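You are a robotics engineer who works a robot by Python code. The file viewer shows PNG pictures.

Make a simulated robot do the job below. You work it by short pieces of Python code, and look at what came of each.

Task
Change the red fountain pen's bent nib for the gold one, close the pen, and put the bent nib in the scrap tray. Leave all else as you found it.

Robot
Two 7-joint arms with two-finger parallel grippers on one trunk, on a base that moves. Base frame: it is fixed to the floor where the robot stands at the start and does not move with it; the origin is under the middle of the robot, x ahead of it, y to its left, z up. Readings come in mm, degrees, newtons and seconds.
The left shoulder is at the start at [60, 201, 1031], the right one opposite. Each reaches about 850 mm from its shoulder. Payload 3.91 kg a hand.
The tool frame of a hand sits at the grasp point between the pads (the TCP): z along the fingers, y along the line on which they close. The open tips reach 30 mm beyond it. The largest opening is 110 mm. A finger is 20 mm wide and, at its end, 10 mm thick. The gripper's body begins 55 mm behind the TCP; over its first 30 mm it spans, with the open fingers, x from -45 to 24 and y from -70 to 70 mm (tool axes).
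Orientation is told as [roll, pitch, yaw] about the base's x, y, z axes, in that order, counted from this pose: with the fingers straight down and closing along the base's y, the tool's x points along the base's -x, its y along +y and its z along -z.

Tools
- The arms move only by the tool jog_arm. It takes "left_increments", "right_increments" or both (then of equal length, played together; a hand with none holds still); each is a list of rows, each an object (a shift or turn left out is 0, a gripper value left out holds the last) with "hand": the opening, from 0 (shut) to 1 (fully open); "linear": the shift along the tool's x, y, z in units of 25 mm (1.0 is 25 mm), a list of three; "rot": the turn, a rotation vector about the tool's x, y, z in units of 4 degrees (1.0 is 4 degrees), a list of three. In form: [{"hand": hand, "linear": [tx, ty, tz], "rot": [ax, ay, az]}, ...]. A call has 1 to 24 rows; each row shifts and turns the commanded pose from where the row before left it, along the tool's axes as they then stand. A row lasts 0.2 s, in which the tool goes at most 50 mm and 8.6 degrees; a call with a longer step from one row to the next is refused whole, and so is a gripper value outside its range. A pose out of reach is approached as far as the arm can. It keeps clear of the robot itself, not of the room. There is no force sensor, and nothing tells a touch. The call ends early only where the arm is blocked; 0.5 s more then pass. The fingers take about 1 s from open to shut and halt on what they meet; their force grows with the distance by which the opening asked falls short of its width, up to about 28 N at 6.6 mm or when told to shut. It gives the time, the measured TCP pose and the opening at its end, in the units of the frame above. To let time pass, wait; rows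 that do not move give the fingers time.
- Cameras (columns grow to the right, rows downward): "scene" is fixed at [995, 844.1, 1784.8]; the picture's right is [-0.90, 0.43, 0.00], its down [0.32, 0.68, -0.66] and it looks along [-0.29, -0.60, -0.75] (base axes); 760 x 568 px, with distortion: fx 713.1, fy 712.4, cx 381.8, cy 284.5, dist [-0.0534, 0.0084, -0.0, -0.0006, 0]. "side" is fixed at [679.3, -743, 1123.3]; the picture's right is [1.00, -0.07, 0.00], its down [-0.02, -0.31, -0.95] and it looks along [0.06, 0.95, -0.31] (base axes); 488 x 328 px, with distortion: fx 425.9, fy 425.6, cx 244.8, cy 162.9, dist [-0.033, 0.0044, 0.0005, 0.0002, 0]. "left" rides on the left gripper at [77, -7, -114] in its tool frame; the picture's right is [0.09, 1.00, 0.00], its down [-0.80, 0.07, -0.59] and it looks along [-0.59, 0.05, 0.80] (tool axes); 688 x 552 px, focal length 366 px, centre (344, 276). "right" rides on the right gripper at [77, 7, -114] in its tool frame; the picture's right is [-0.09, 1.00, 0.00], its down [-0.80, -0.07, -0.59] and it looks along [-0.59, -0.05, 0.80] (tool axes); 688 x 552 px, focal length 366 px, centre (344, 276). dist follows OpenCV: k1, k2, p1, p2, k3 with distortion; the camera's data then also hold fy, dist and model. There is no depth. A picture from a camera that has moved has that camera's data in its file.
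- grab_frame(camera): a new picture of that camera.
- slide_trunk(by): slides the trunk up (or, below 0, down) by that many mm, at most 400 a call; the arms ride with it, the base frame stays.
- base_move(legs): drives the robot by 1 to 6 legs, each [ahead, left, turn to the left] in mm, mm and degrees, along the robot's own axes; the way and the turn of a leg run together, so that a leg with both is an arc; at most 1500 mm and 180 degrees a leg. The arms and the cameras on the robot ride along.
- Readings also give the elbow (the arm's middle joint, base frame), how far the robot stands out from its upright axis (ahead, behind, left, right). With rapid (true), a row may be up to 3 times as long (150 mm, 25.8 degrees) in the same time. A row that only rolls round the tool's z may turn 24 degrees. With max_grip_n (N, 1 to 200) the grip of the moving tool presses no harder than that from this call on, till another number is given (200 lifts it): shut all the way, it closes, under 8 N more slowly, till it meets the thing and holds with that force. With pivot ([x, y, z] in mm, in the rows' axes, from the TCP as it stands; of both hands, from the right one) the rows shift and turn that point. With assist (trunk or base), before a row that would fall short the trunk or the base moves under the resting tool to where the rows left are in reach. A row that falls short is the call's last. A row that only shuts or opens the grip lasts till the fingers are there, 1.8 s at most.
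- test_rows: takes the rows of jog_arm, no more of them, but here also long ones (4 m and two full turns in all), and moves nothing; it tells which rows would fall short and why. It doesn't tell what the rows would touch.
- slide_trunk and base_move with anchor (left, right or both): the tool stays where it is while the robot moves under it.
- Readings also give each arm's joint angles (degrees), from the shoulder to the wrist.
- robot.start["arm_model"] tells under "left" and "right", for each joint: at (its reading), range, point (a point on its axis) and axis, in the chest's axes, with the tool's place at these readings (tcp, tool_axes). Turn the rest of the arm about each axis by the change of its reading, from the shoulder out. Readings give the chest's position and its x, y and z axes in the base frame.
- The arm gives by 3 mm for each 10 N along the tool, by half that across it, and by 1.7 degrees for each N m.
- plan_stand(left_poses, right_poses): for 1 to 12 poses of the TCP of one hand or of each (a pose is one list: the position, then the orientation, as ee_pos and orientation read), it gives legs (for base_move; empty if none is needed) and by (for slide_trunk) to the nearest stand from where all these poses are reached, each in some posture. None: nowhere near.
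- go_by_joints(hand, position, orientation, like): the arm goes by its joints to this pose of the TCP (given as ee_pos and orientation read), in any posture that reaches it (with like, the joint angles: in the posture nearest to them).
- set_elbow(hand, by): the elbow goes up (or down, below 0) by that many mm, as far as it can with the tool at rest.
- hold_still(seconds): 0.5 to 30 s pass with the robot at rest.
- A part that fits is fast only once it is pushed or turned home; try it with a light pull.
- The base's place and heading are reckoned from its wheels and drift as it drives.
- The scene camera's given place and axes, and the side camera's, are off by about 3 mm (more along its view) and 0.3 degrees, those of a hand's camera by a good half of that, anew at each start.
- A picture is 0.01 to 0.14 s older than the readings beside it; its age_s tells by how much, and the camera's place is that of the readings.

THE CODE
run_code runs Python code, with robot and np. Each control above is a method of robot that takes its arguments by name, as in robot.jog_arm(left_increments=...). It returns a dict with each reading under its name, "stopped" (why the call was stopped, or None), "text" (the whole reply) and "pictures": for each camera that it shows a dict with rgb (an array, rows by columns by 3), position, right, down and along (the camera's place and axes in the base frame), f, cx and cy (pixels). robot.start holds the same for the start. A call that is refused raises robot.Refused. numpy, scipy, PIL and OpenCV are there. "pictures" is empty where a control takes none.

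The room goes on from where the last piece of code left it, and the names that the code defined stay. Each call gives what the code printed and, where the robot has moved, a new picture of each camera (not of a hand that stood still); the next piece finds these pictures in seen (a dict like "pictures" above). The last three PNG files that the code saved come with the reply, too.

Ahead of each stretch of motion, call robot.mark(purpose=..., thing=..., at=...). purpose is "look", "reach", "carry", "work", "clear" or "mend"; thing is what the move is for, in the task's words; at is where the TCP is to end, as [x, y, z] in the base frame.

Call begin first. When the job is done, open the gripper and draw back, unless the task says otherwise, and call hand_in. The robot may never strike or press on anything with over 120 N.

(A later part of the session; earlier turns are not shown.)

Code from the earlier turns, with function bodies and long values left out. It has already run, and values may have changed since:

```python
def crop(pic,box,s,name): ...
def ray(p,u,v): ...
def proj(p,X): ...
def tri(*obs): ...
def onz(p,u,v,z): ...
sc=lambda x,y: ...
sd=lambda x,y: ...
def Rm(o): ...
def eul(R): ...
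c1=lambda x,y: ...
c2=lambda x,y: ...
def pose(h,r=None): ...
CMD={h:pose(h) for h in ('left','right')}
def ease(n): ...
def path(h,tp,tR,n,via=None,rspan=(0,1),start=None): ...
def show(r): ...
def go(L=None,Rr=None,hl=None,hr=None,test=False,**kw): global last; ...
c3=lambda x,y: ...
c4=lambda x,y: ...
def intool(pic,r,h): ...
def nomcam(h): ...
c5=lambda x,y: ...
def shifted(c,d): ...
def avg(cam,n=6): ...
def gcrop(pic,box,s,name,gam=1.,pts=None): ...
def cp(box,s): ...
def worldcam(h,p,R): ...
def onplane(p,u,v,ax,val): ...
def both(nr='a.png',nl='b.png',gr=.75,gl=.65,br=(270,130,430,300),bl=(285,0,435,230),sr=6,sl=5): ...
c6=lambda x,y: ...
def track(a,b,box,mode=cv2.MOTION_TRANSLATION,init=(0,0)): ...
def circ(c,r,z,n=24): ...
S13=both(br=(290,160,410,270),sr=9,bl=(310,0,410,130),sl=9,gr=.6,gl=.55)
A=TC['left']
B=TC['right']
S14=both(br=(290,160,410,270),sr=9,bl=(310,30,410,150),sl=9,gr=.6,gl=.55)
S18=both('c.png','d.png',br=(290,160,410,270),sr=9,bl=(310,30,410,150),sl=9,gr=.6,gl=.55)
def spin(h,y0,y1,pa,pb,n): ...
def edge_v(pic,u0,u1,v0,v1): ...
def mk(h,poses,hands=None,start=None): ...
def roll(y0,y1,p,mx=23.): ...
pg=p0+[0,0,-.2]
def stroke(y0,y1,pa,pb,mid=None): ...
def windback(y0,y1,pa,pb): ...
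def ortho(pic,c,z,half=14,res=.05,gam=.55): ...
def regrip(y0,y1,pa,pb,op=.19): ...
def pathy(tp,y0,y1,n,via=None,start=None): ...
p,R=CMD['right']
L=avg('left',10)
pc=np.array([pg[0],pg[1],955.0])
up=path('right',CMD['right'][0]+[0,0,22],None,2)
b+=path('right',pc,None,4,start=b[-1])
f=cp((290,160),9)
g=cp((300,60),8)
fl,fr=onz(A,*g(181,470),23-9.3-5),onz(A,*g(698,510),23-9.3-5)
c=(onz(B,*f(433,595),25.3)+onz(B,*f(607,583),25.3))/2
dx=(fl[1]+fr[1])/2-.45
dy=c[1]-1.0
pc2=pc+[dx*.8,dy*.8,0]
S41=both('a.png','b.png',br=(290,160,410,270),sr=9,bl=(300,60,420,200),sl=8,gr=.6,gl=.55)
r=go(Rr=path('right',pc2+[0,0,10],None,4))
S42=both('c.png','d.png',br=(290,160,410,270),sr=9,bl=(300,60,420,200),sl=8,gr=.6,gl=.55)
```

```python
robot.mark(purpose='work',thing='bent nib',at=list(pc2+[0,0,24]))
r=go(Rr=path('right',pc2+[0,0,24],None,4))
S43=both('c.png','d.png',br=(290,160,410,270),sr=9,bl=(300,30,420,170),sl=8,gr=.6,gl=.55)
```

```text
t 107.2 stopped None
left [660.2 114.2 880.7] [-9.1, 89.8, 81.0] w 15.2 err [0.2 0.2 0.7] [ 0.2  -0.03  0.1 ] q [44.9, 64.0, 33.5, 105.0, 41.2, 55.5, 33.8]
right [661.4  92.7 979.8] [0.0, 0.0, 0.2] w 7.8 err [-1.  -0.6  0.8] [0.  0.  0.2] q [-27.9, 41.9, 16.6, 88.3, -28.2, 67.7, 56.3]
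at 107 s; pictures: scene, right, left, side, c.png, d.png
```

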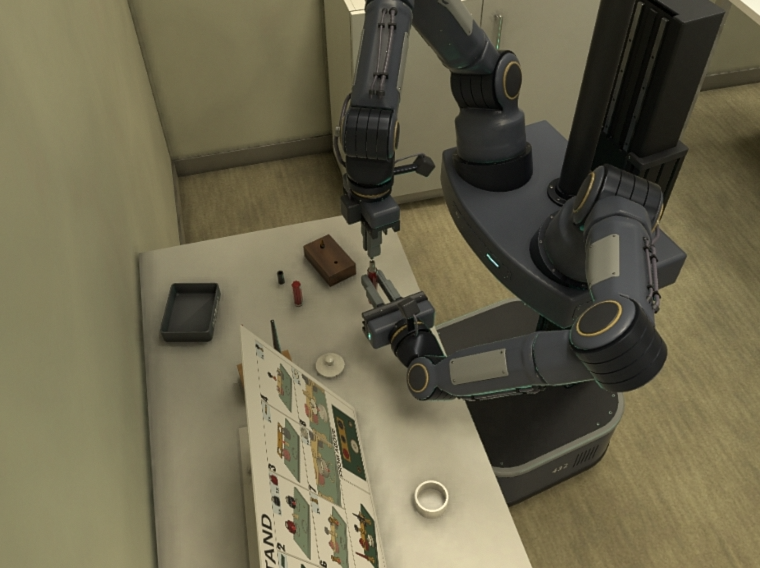

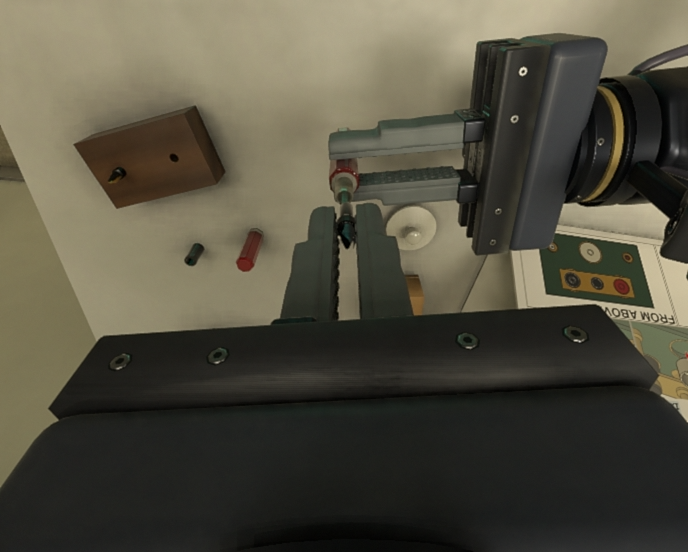

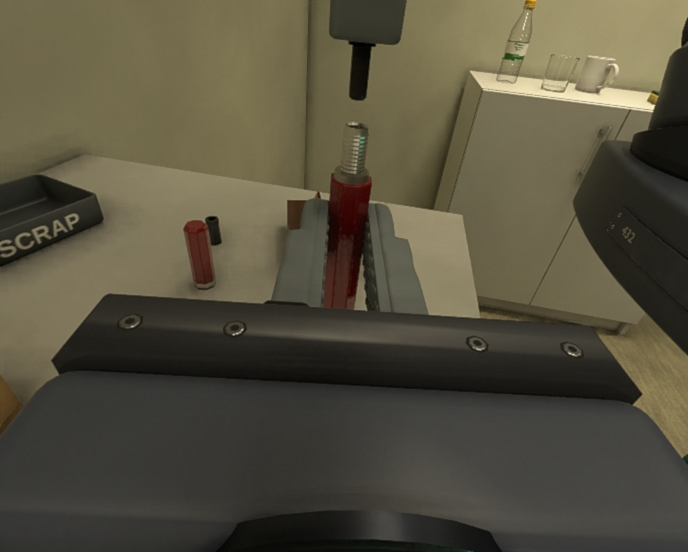

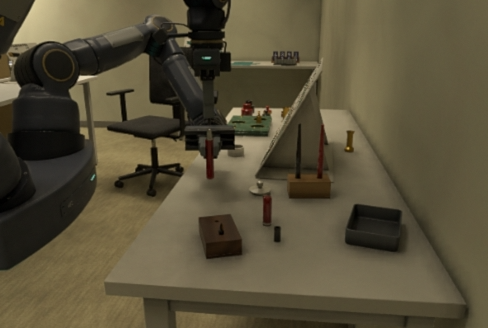

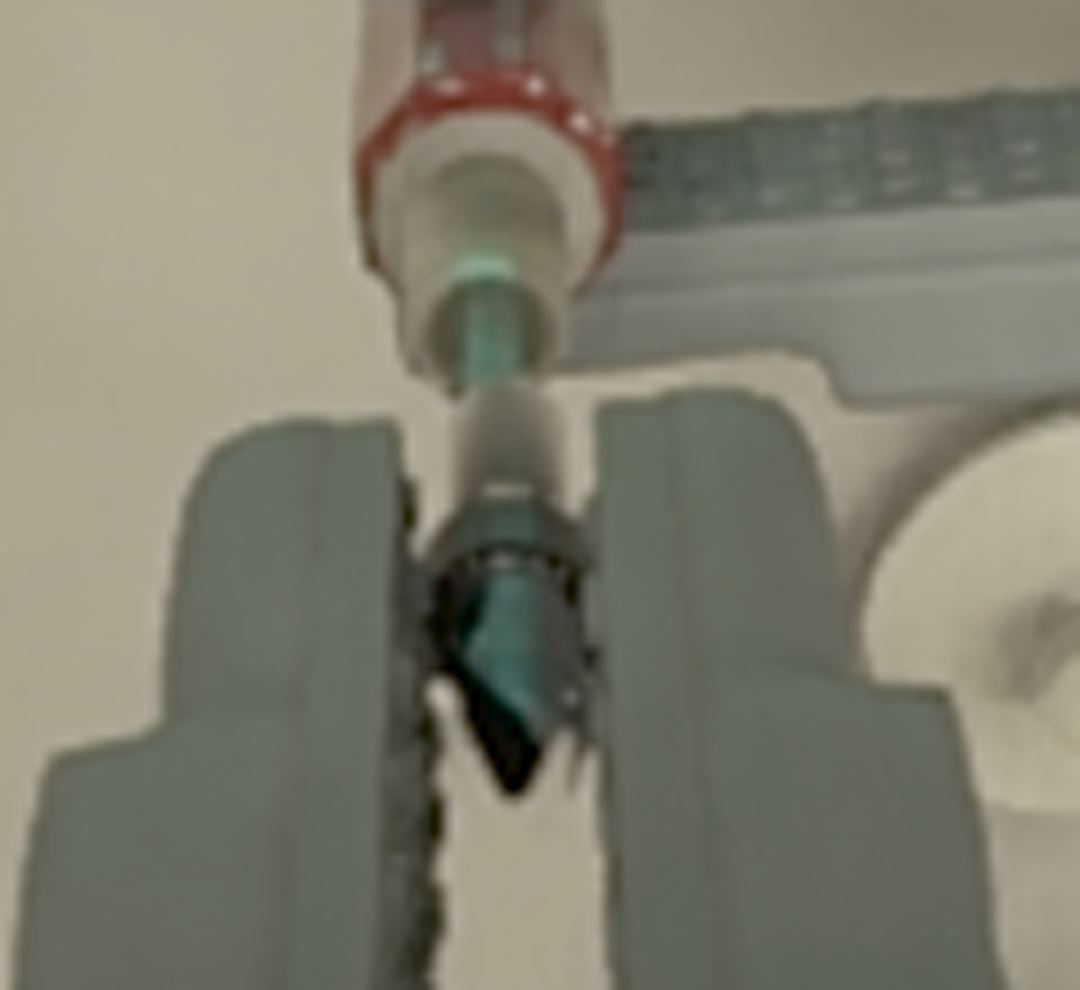

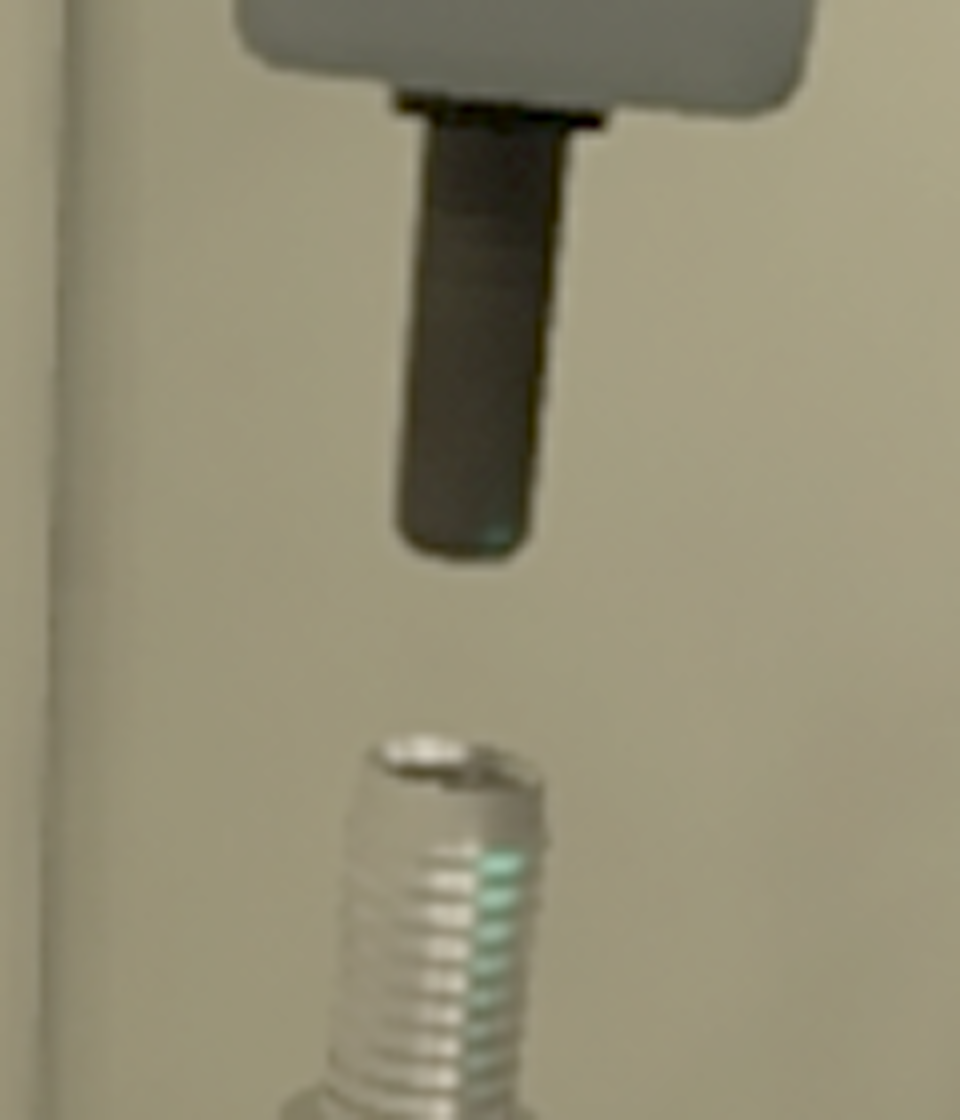

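```python
g=cp((300,30),8)
print('shank end',onz(A,*g(463,553),23),'collar bottom',onz(A,*g(500,122),23),'stub top',onz(A,*g(369,755),23),onz(A,*g(543,775),23))
print('tray by right cam',[onz(S18['right'],u,v,789) for u,v in[(48,321),(113,281),(19,191)]])
Rt=Rm([0,-20,-10]);end=np.array([968.,-66,768])
pt=end-Rt@np.array([0,0,47.5]);print(pt)
b=path('right',pt,Rt,15,via=[[690,75,990],[800,5,960],[915,-54,885]],rspan=(.1,.85))
go(Rr=b,test=True)
robot.mark(purpose='carry',thing='bent nib',at=list(pt))
r=go(Rr=b)
```

```text
shank end [52.  0. 23.] collar bottom [67.7 -0.3 23. ] stub top [43.5 -3.2 23. ] [43.3  4.6 23. ]
tray by right cam [array([1018.,  -25.,  789.]), array([918.7,   9.2, 789. ]), array([873.9, -84.9, 789. ])]
[952.00085578 -63.17891921 812.63539949]
right_increments max step 35.0 2.5
every row is in reach
t 110.7 stopped None
left [660.1 114.  880.8] [-10.1, 89.8, 80.2] w 15.2 err [0.1 0.  0.8] [ 0.2  -0.03  0.3 ] q [45.0, 64.1, 33.4, 105.0, 41.1, 55.5, 33.7]
right [951.1 -62.4 815. ] [-0.2, -20.1, -9.6] w 7.8 err [-0.9  0.8  2.4] [-0.2  -0.07  0.33] q [-7.6, 72.1, 4.4, 49.6, -41.1, 48.0, 40.0]
at 111 s; pictures: scene, right, side
```

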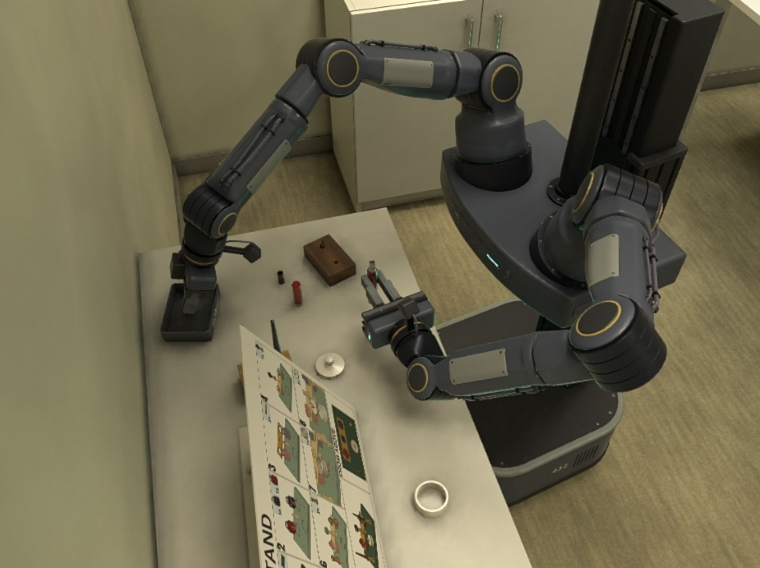

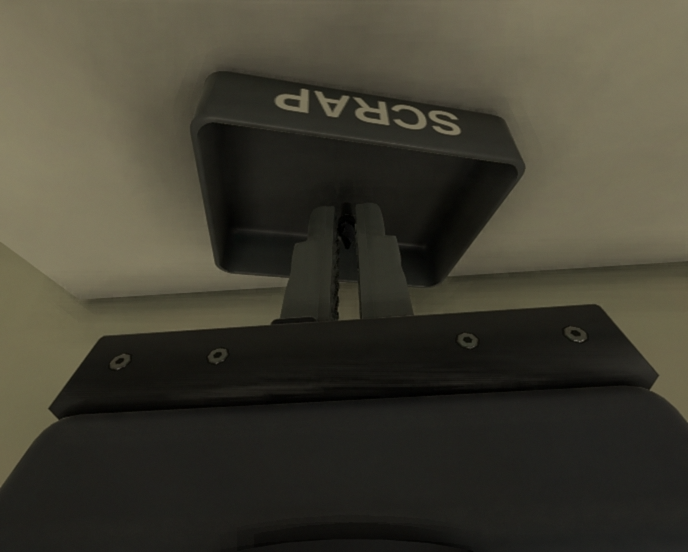

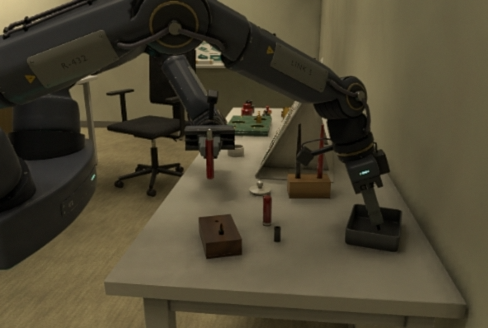

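```python
p,R=CMD['right']
robot.mark(purpose='clear',thing='bent nib',at=list(p+[-15,0,50]))
q=p+[0,0,-2.5]
r=go(Rr=[(q,R),(q,R),(q,R)],hr=[0,.22,.22])
T1=avg('right',6);gcrop(T1,(220,110,480,290),4,'a.png',.5)
```

```text
t 111.7 stopped None
left [660.2 114.  880.7] [-7.6, 89.8, 82.7] w 15.2 err [0.2 0.  0.7] [ 0.2  -0.03  0.3 ] q [45.0, 64.1, 33.4, 105.0, 41.1, 55.5, 33.7]
right [949.5 -63.2 812.1] [0.0, -20.1, -9.7] w 24.7 err [-2.5 -0.   2. ] [-0.02 -0.1   0.3 ] q [-7.4, 72.4, 4.4, 49.5, -41.1, 47.7, 39.9]
at 112 s; pictures: scene, right, side, a.png
```

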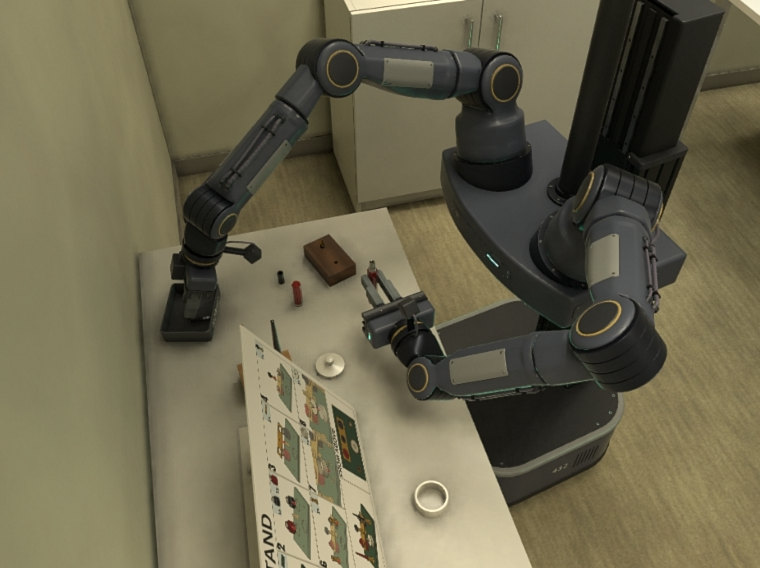

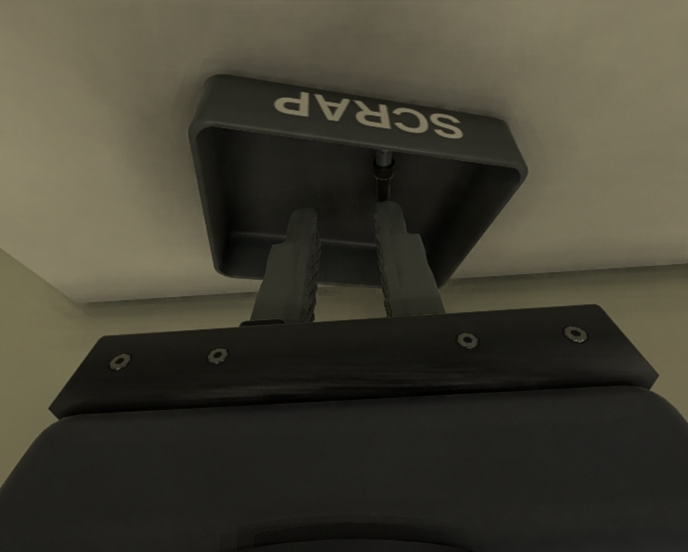

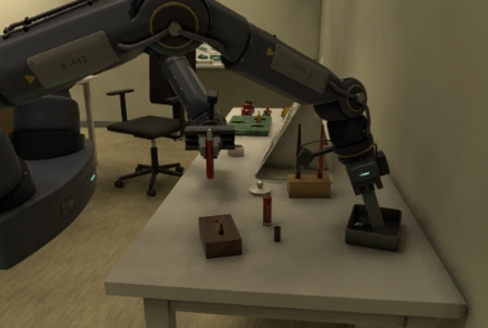

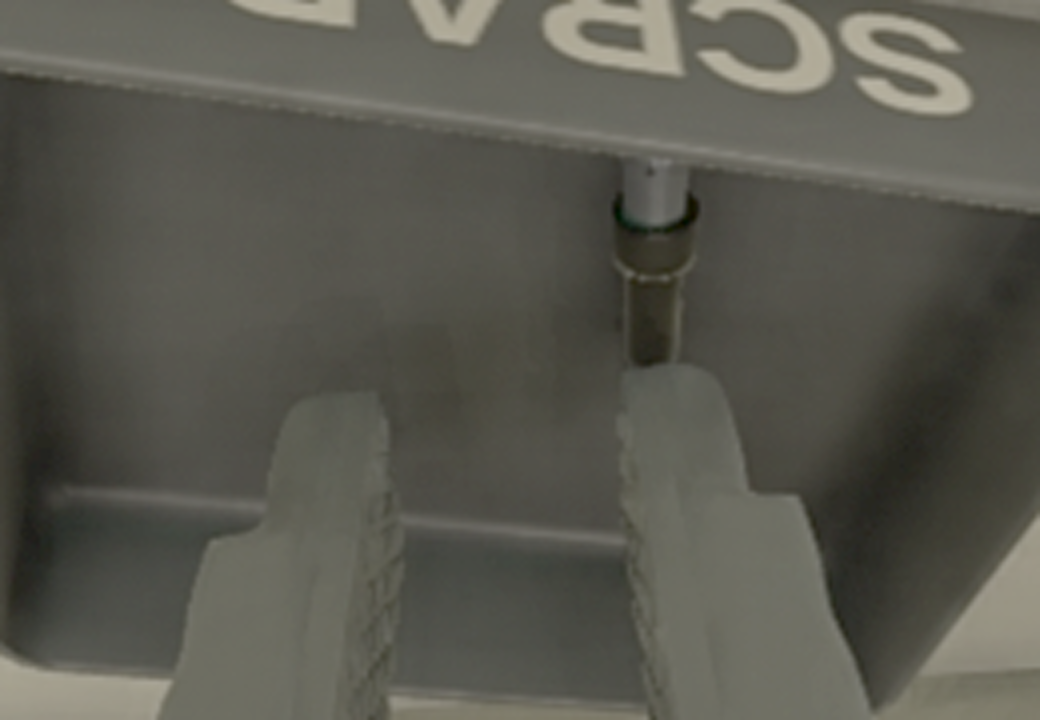

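```python
G=np.array([683.5,-100.5,846])
robot.mark(purpose='reach',thing='gold nib',at=[683.5,-100.5,822])
b=path('right',G,Rm([0,0,0]),14,via=[[938,-64,858],[860,-80,885],[715,-98,872]],rspan=(.1,.85))
r=go(Rr=b,hr=.2)
S44=both('c.png','d.png',br=(290,160,410,270),sr=9,bl=(270,150,370,230),sl=10,gr=.6,gl=.55)
print(S44['right']['position'])
```

```text
t 114.9 stopped None
left [660.3 113.8 880.8] [-6.9, 89.7, 83.4] w 15.2 err [ 0.3 -0.2  0.8] [ 0.3  -0.04  0.3 ] q [44.9, 64.0, 33.5, 105.0, 41.2, 55.5, 33.8]
right [681.9 -99.7 847.5] [0.2, -0.2, 0.1] w 22.3 err [-1.6  0.8  1.5] [ 0.2 -0.2  0.1] q [-2.7, 39.7, 8.9, 107.5, -38.4, 43.3, 40.4]
[603.8 -93.5 961.3]
at 115 s; pictures: scene, right, side, c.png, d.png
```

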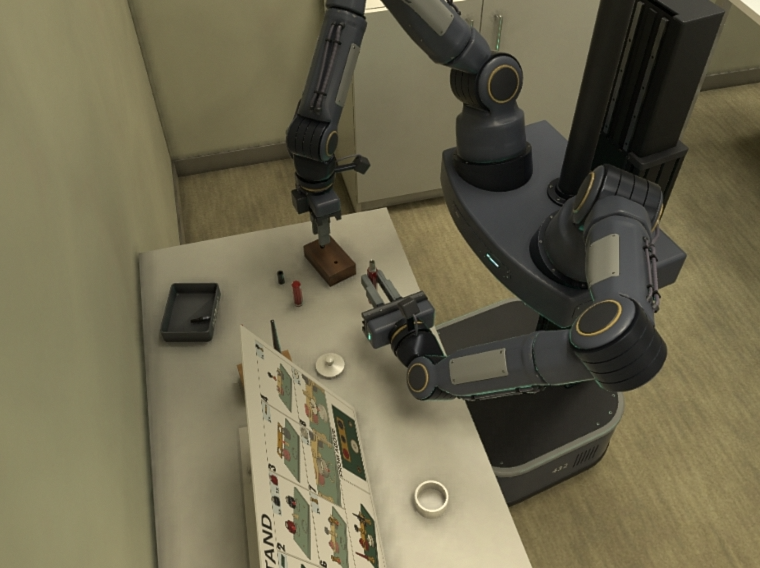

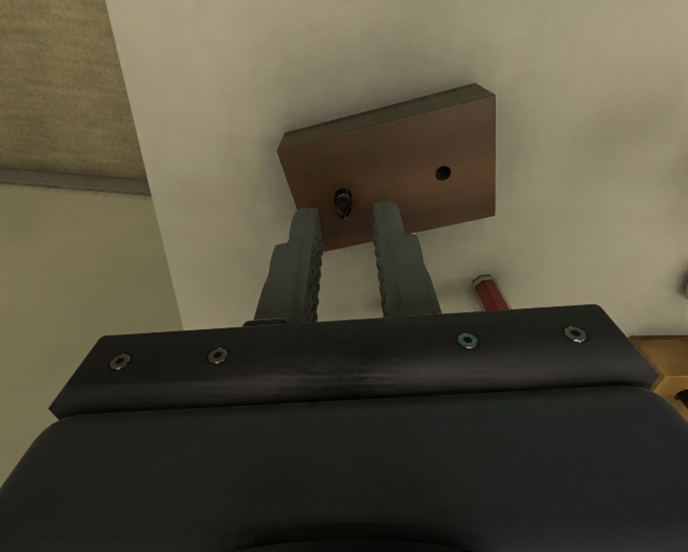

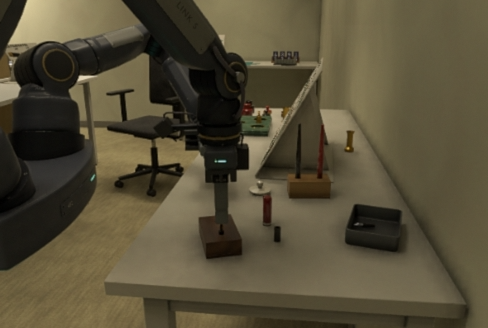

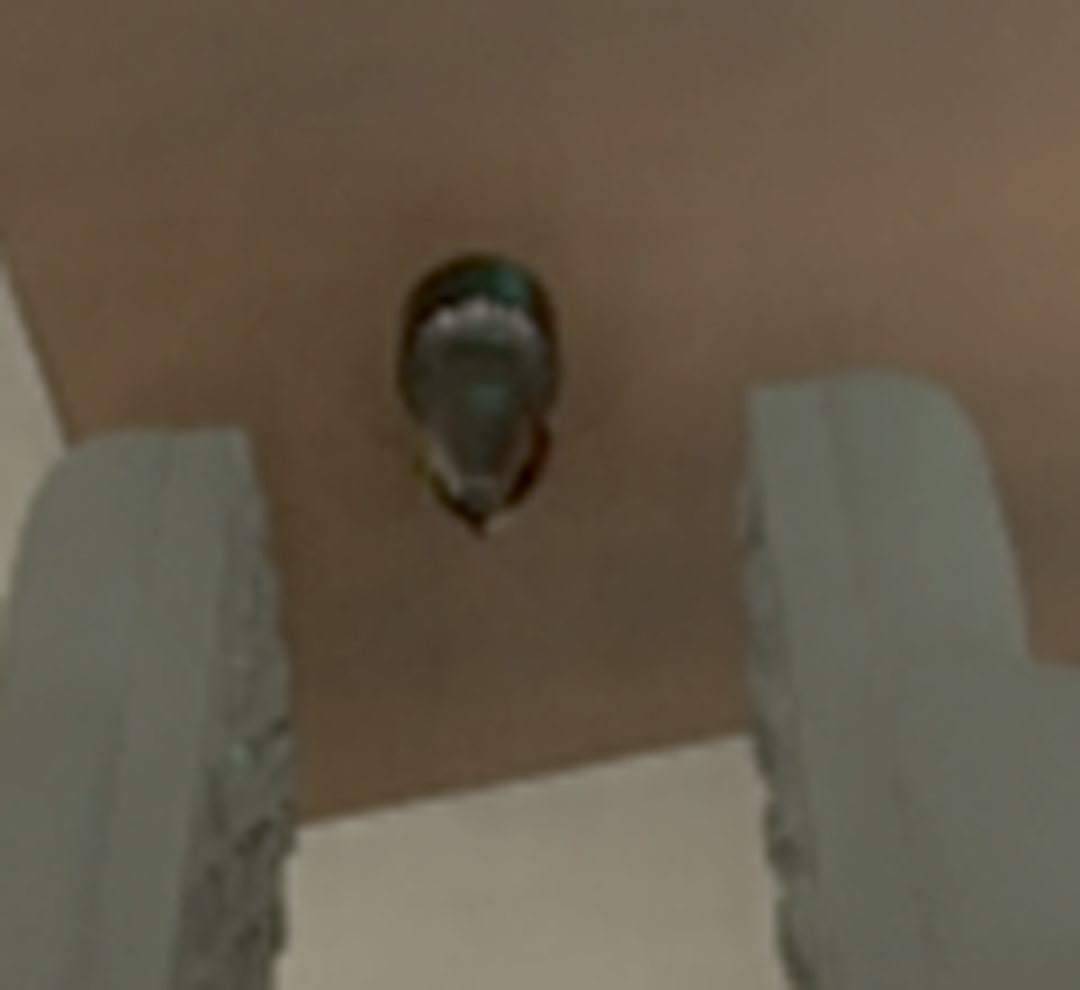

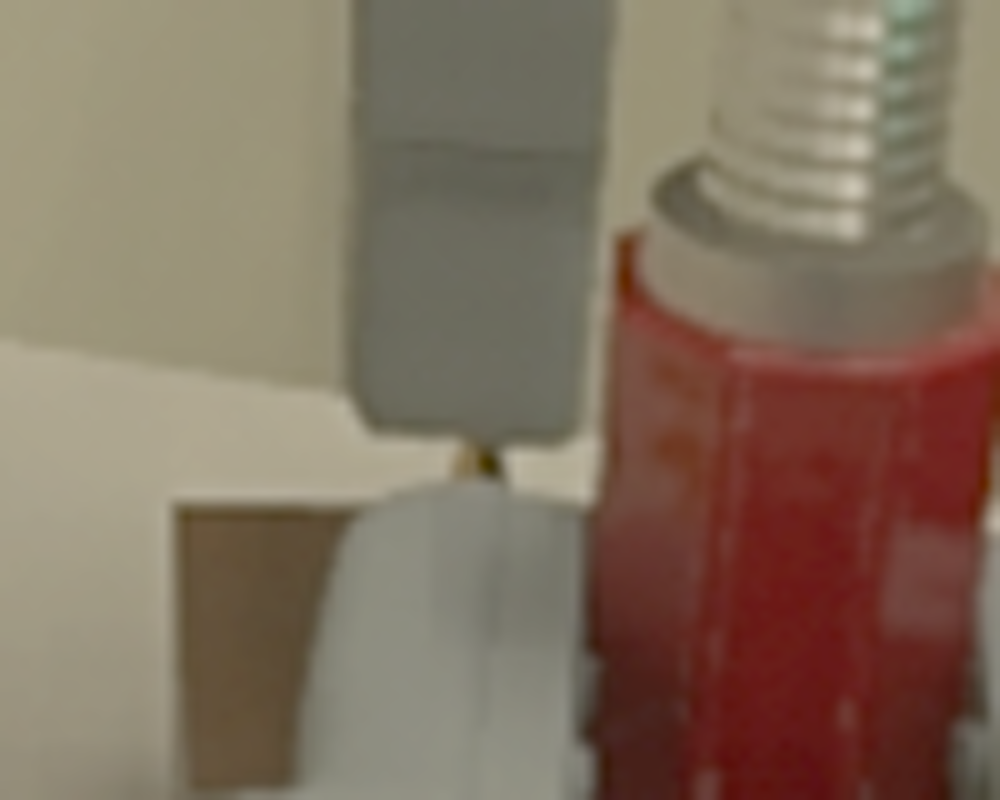

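```python
f=cp((290,160),9)
Rr44=avg('right',8);gcrop(Rr44,(265,70,510,230),5,'a.png',.7)
for z in (55,56.6,58.7):
    c=(onz(B,*f(397,372),z-6)+onz(B,*f(559,362),z-6))/2
    print(z,'collar top',c,'dia',np.linalg.norm(onz(B,*f(397,372),z-6)-onz(B,*f(559,362),z-6)).round(1),'front base',onz(B,*f(478,254),z),'front top',onz(B,*f(478,300),z-6))
g=cp((270,150),10);Lc=S44['left']
print('finger',onplane(Lc,*g(347,385),1,-82),onplane(Lc,*g(584,415),1,-82),'nib',onplane(Lc,*g(450,470),1,-101),onplane(Lc,*g(505,470),1,-101))
print('nib tip',onplane(S13['left'],300+368/20-.5,180+205/20-.5,1,-101),'finger bottom',onplane(Lc,*g(470,441),1,-86))
```

```text
55 collar top [ 2.4 -0.5 49. ] dia 8.6 front base [ 6.2 -0.2 55. ] front top [ 6.2 -0.2 49. ]
56.6 collar top [ 1.7  -0.55 50.6 ] dia 8.7 front base [ 5.5 -0.2 56.6] front top [ 5.5 -0.2 50.6]
58.7 collar top [ 0.7  -0.65 52.7 ] dia 8.9 front base [ 4.7 -0.3 58.7] front top [ 4.6 -0.3 52.7]
finger [691.6 -82.  820.8] [670.1 -82.  819.9] nib [ 682.9 -101.   804.7] [ 677.6 -101.   805.2]
nib tip [ 680.3 -101.   813.2] finger bottom [680.5 -86.  814.6]
at 115 s; pictures: a.png
```

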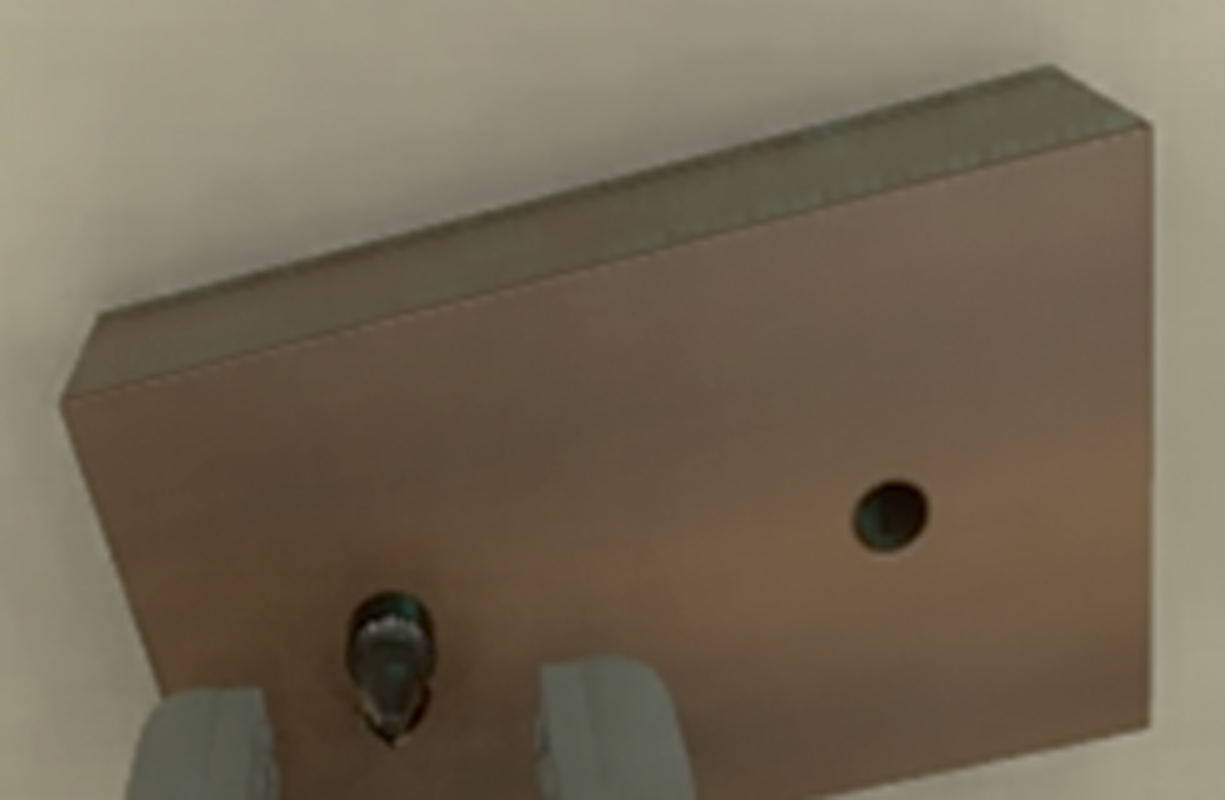

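```python
h=cp((265,70),5)
for z in (56.6,58.7):
    c=[onz(B,*h(*q),z) for q in[(60,402),(1153,126),(1150,726)]];hole=onz(B,*h(891,516),z)
    print(z,np.linalg.norm(c[0]-c[1]).round(1),np.linalg.norm(c[1]-c[2]).round(1),hole, 'bottom',[ (zz,onz(B,*h(1054,64),zz)) for zz in(z+29,z+30)],c[1])
robot.mark(purpose='reach',thing='gold nib',at=[683,-102,821.5])
G2=G+[-.8,-1.5,-24.8]
r=go(Rr=path('right',G2,None,5),hr=.14)
S45=both('c.png','d.png',br=(290,160,410,270),sr=9,bl=(270,150,370,230),sl=10,gr=.6,gl=.55)
print(S45['right']['position'])
sdp=avg('side',12);gcrop(sdp,(198,200,248,250),18,'b.png',.5)
```

```text
56.6 97.9 57.8 [ 8.9 48.2 56.6] bottom [(85.6, array([41.6, 67.8, 85.6])), (86.6, array([41.4, 68.1, 86.6]))] [41.2 67.9 56.6]
58.7 99.1 58.5 [ 8.  48.7 58.7] bottom [(87.7, array([41.2, 68.5, 87.7])), (88.7, array([41. , 68.8, 88.7]))] [40.8 68.6 58.7]
t 116.1 stopped None
left [660.2 113.8 880.8] [-6.8, 89.8, 83.4] w 15.2 err [ 0.2 -0.2  0.8] [ 0.2  -0.02  0.2 ] q [44.9, 64.0, 33.5, 105.0, 41.2, 55.5, 33.8]
right [ 681.2 -102.9  820.3] [0.2, -0.1, 0.1] w 15.7 err [-1.5 -0.9 -0.9] [ 0.2 -0.1  0.1] q [-2.5, 43.0, 7.0, 107.6, -40.3, 39.7, 41.4]
[604.5 -95.  934.8]
at 116 s; pictures: scene, right, side, c.png, d.png, b.png
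```

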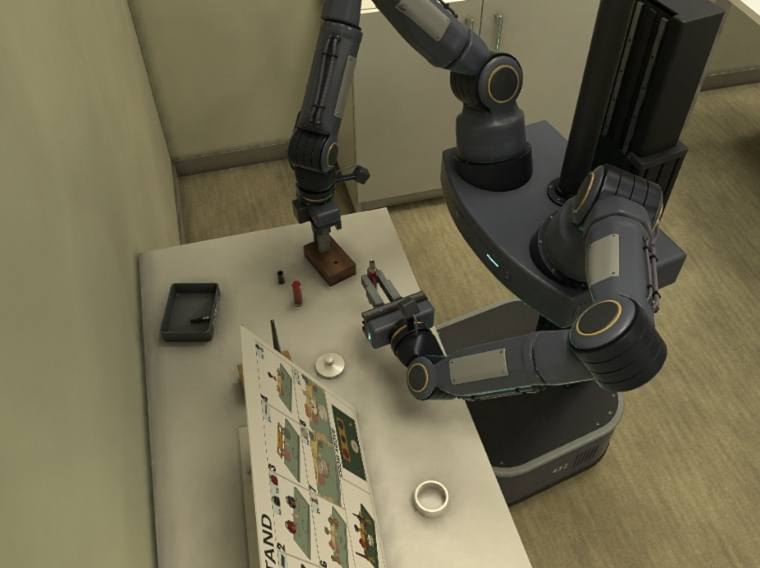

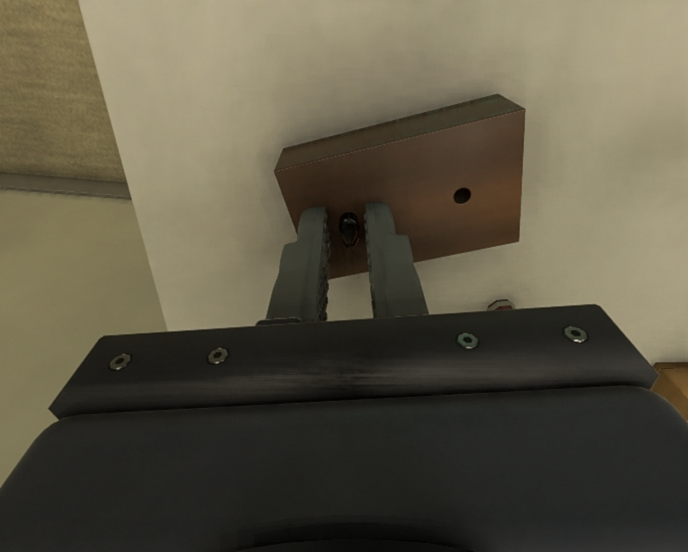

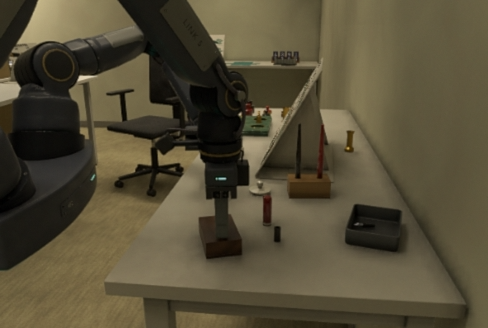

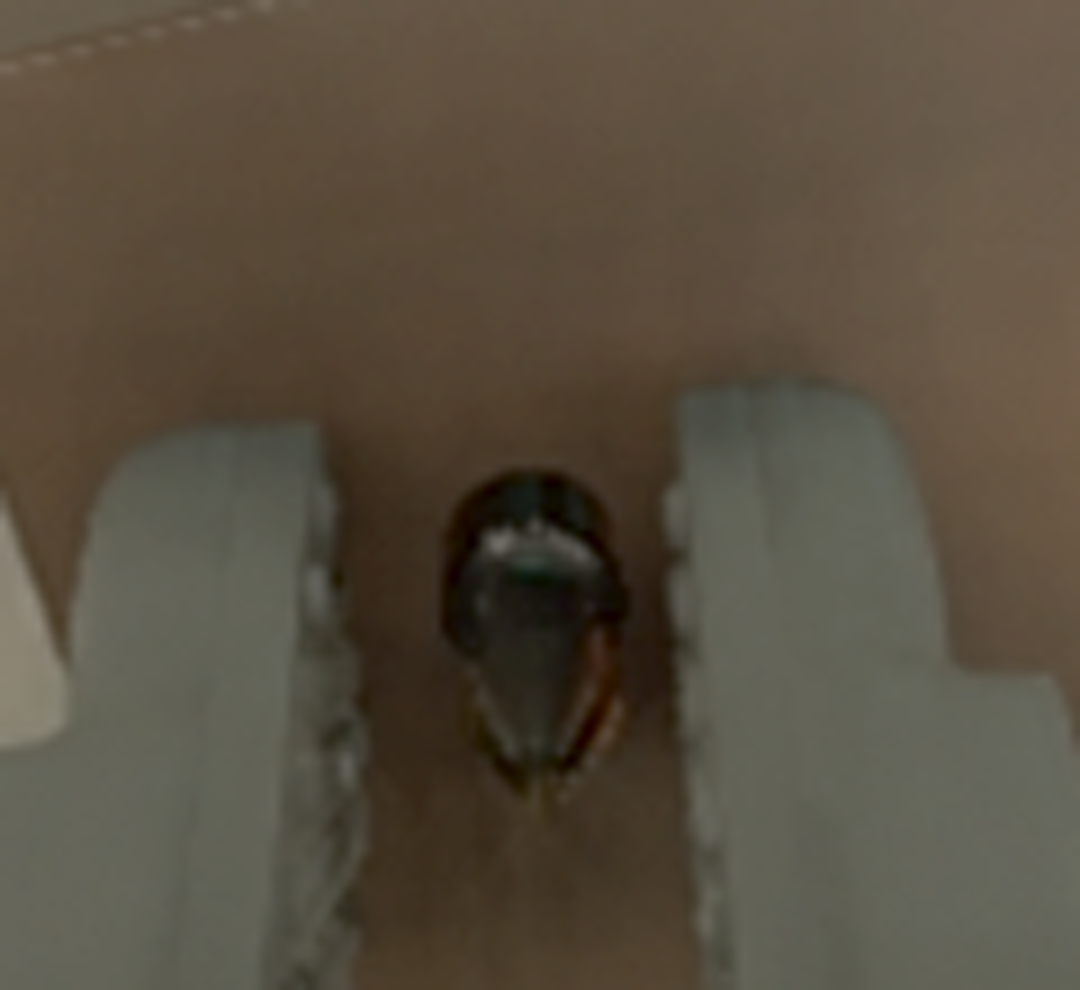

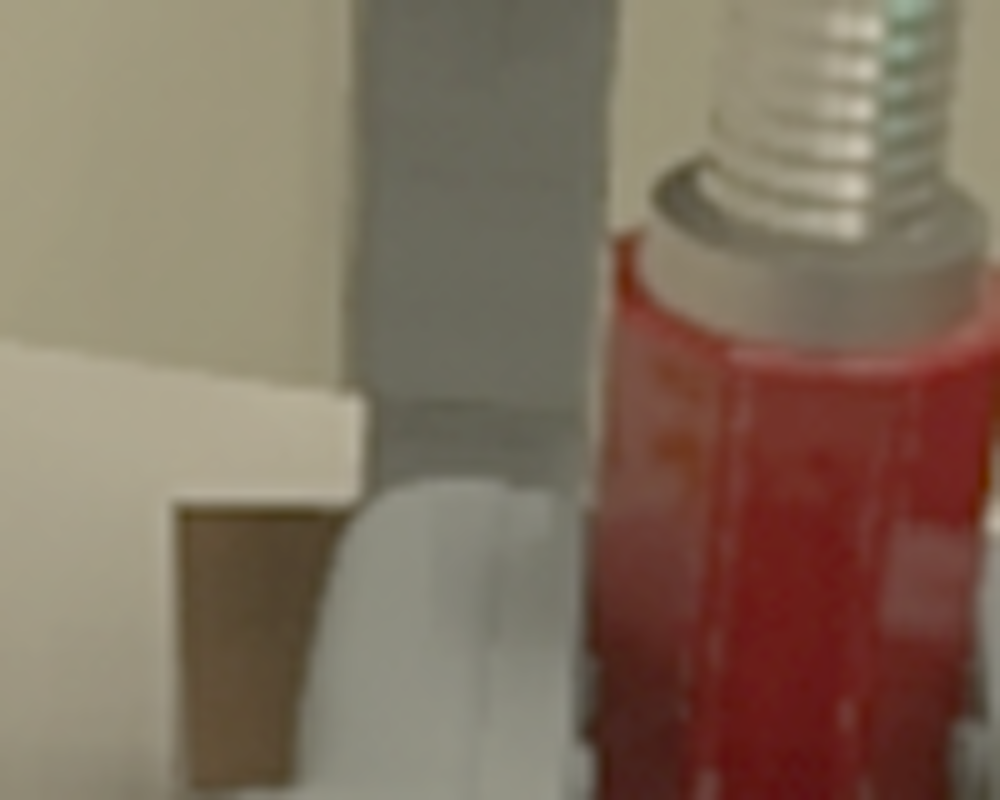

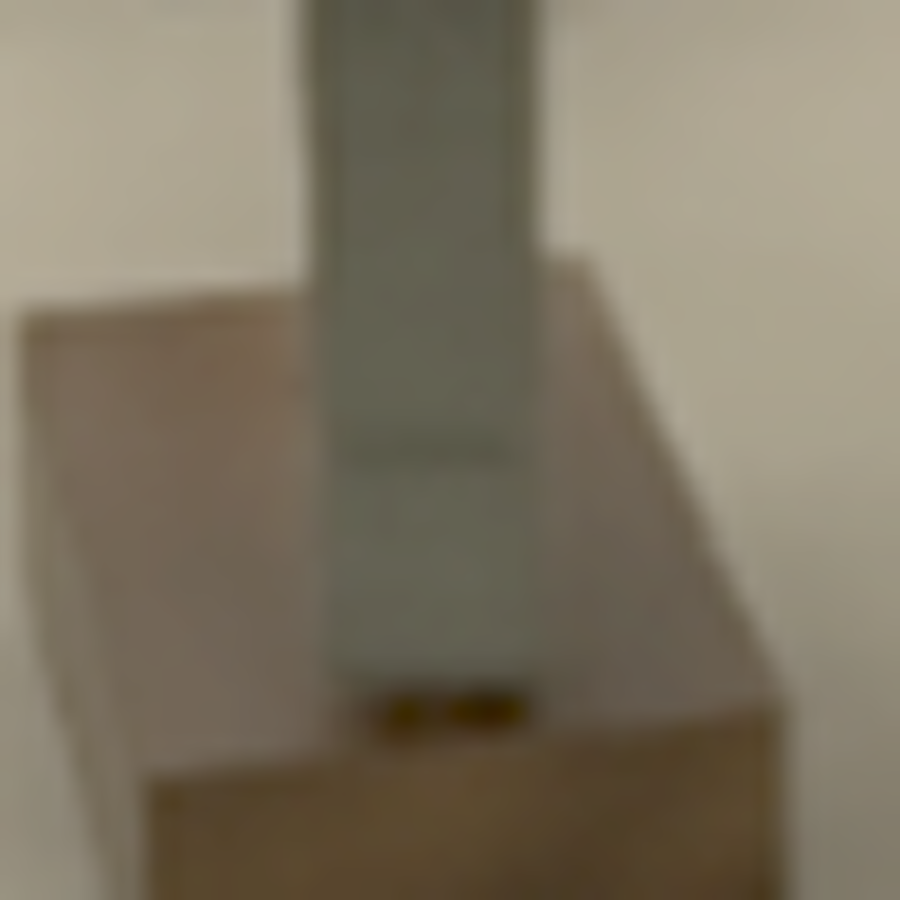

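```python
Rr45=avg('right',8);gcrop(Rr45,(265,80,540,260),4,'a.png',.7)
g=cp((270,150),10);Lc=S45['left']
print('finger',onplane(Lc,*g(367,450),1,-87),onplane(Lc,*g(586,450),1,-87))
print('step',onplane(S44['left'],*g(480,148),1,-99.7+11.15+12),onplane(Lc,*g(480,403),1,-101.5+7.85+12))
def dark_centroid(pic,u,v,r=11):
    g=pic['rgb'].astype(float)[:,:,0];U,V=np.meshgrid(np.arange(u-r,u+r+1),np.arange(v-r,v+r+1));p=g[V,U]
    w=np.clip((np.median(np.r_[p[0],p[-1]])-p)/25,0,1)**2;return (w*U).sum()/w.sum(),(w*V).sum()/w.sum()
h44=dark_centroid(Rr44,443,173);h45=dark_centroid(Rr45,462,195);print(h44,h45)
for z in (30.5,31.5,32.5,33.5):
    c=(onz(B,*f(443,600),z-6)+onz(B,*f(627,590),z-6))/2;fb=onz(B,*f(533,467),z);ho=onz(B,*h45,z)
    print(z,'collar',c,'front base',fb,'hole',ho,'spacing',np.linalg.norm((ho-c)[:2]).round(2))
print('old nib in fingers',onz(B,*f(510,495),30.9),onz(B,*f(510,556),24.9),(onz(B,*f(424,630),24.9)+onz(B,*f(600,618),24.9))/2)
```

```text
finger [690.  -87.  812.4] [669.8 -87.  814.3]
step [680.3 -76.5 845.5] [679.5 -81.6 820.3]
(np.float64(442.61954003084054), np.float64(172.64474845178898)) (np.float64(461.76215362198667), np.float64(195.13313916884633))
30.5 collar [ 1.8   2.25 24.5 ] front base [ 5.5  2.5 30.5] hole [ 8.8 50.5 30.5] spacing 48.76
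31.5 collar [ 1.25  2.2  25.5 ] front base [ 5.   2.5 31.5] hole [ 8.3 50.9 31.5] spacing 49.21
32.5 collar [ 0.7   2.15 26.5 ] front base [ 4.5  2.4 32.5] hole [ 7.8 51.2 32.5] spacing 49.56
33.5 collar [ 0.2   2.15 27.5 ] front base [ 4.   2.4 33.5] hole [ 7.4 51.5 33.5] spacing 49.87
old nib in fingers [ 3.9  1.3 30.9] [ 3.8  1.2 24.9] [ 0.15  1.   24.9 ]
at 116 s; pictures: a.png
```

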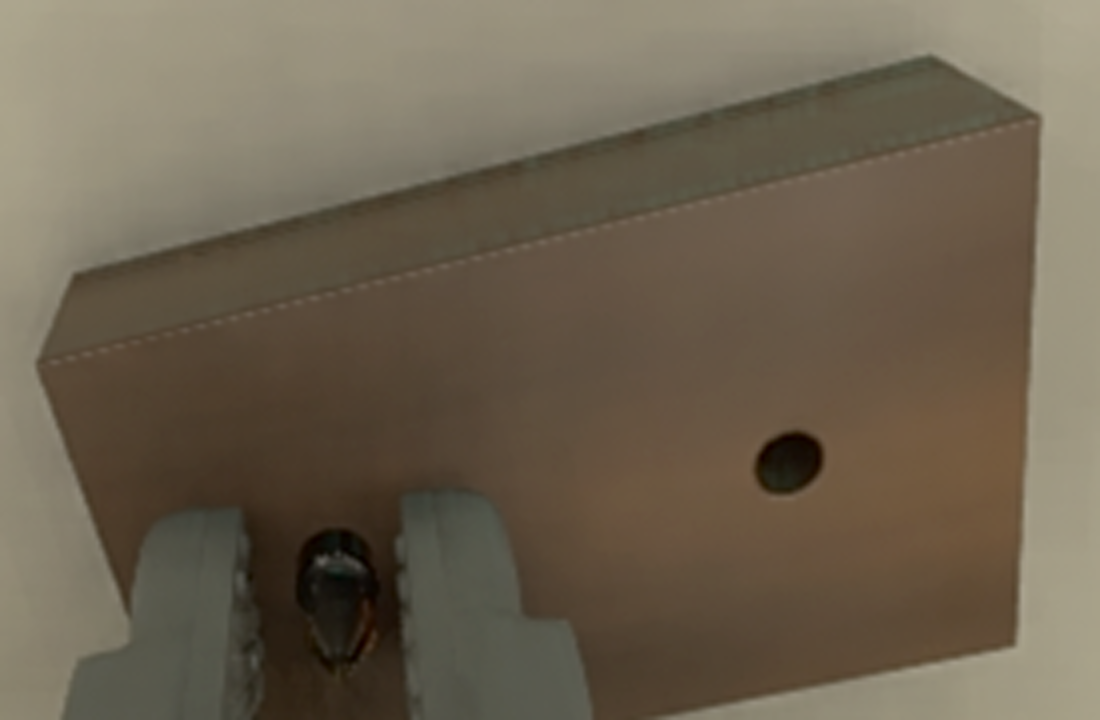

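```python
G3=G2+[0,1.0,-1.0]
r=go(Rr=[(G3,Rm([0,0,0]))]*2,hr=[.13,0.])
S46=both('a.png','b.png',br=(290,160,410,270),sr=9,bl=(270,150,370,230),sl=10,gr=.6,gl=.55)
print('block shift',track(S45['right'],S46['right'],(445,180,480,212)))
assert 7.2<r['right_gripper_width']<9
robot.mark(purpose='carry',thing='gold nib',at=list(pc2))
r=go(Rr=path('right',G3+[0,0,26],None,6))
S47=both('c.png','d.png',br=(290,160,410,270),sr=9,bl=(270,150,370,230),sl=10,gr=.6,gl=.55)
```

```text
t 116.8 stopped None
left [660.2 113.8 880.8] [-7.7, 89.8, 82.4] w 15.2 err [ 0.2 -0.2  0.8] [ 0.2  -0.03  0.1 ] q [44.9, 64.0, 33.5, 105.0, 41.2, 55.5, 33.8]
right [ 680.7 -101.2  820.8] [0.2, -0.1, 0.1] w 7.5 err [-2.  -0.2  0.6] [ 0.2 -0.1  0.1] q [-2.7, 43.1, 7.0, 107.5, -40.3, 39.7, 41.5]
block shift [-1.33  0.46  1.  ]
t 118.3 stopped None
left [660.2 113.8 880.8] [-8.2, 89.8, 82.2] w 15.2 err [ 0.2 -0.2  0.8] [ 0.2  -0.03  0.4 ] q [44.9, 64.0, 33.5, 105.0, 41.2, 55.5, 33.8]
right [ 681.  -102.   846.5] [0.2, -0.1, 0.1] w 7.6 err [-1.7 -1.   0.3] [ 0.2 -0.1  0.1] q [-2.7, 39.7, 8.5, 107.4, -38.1, 43.3, 39.8]
at 118 s; pictures: scene, right, side, b.png, c.png, d.png
```

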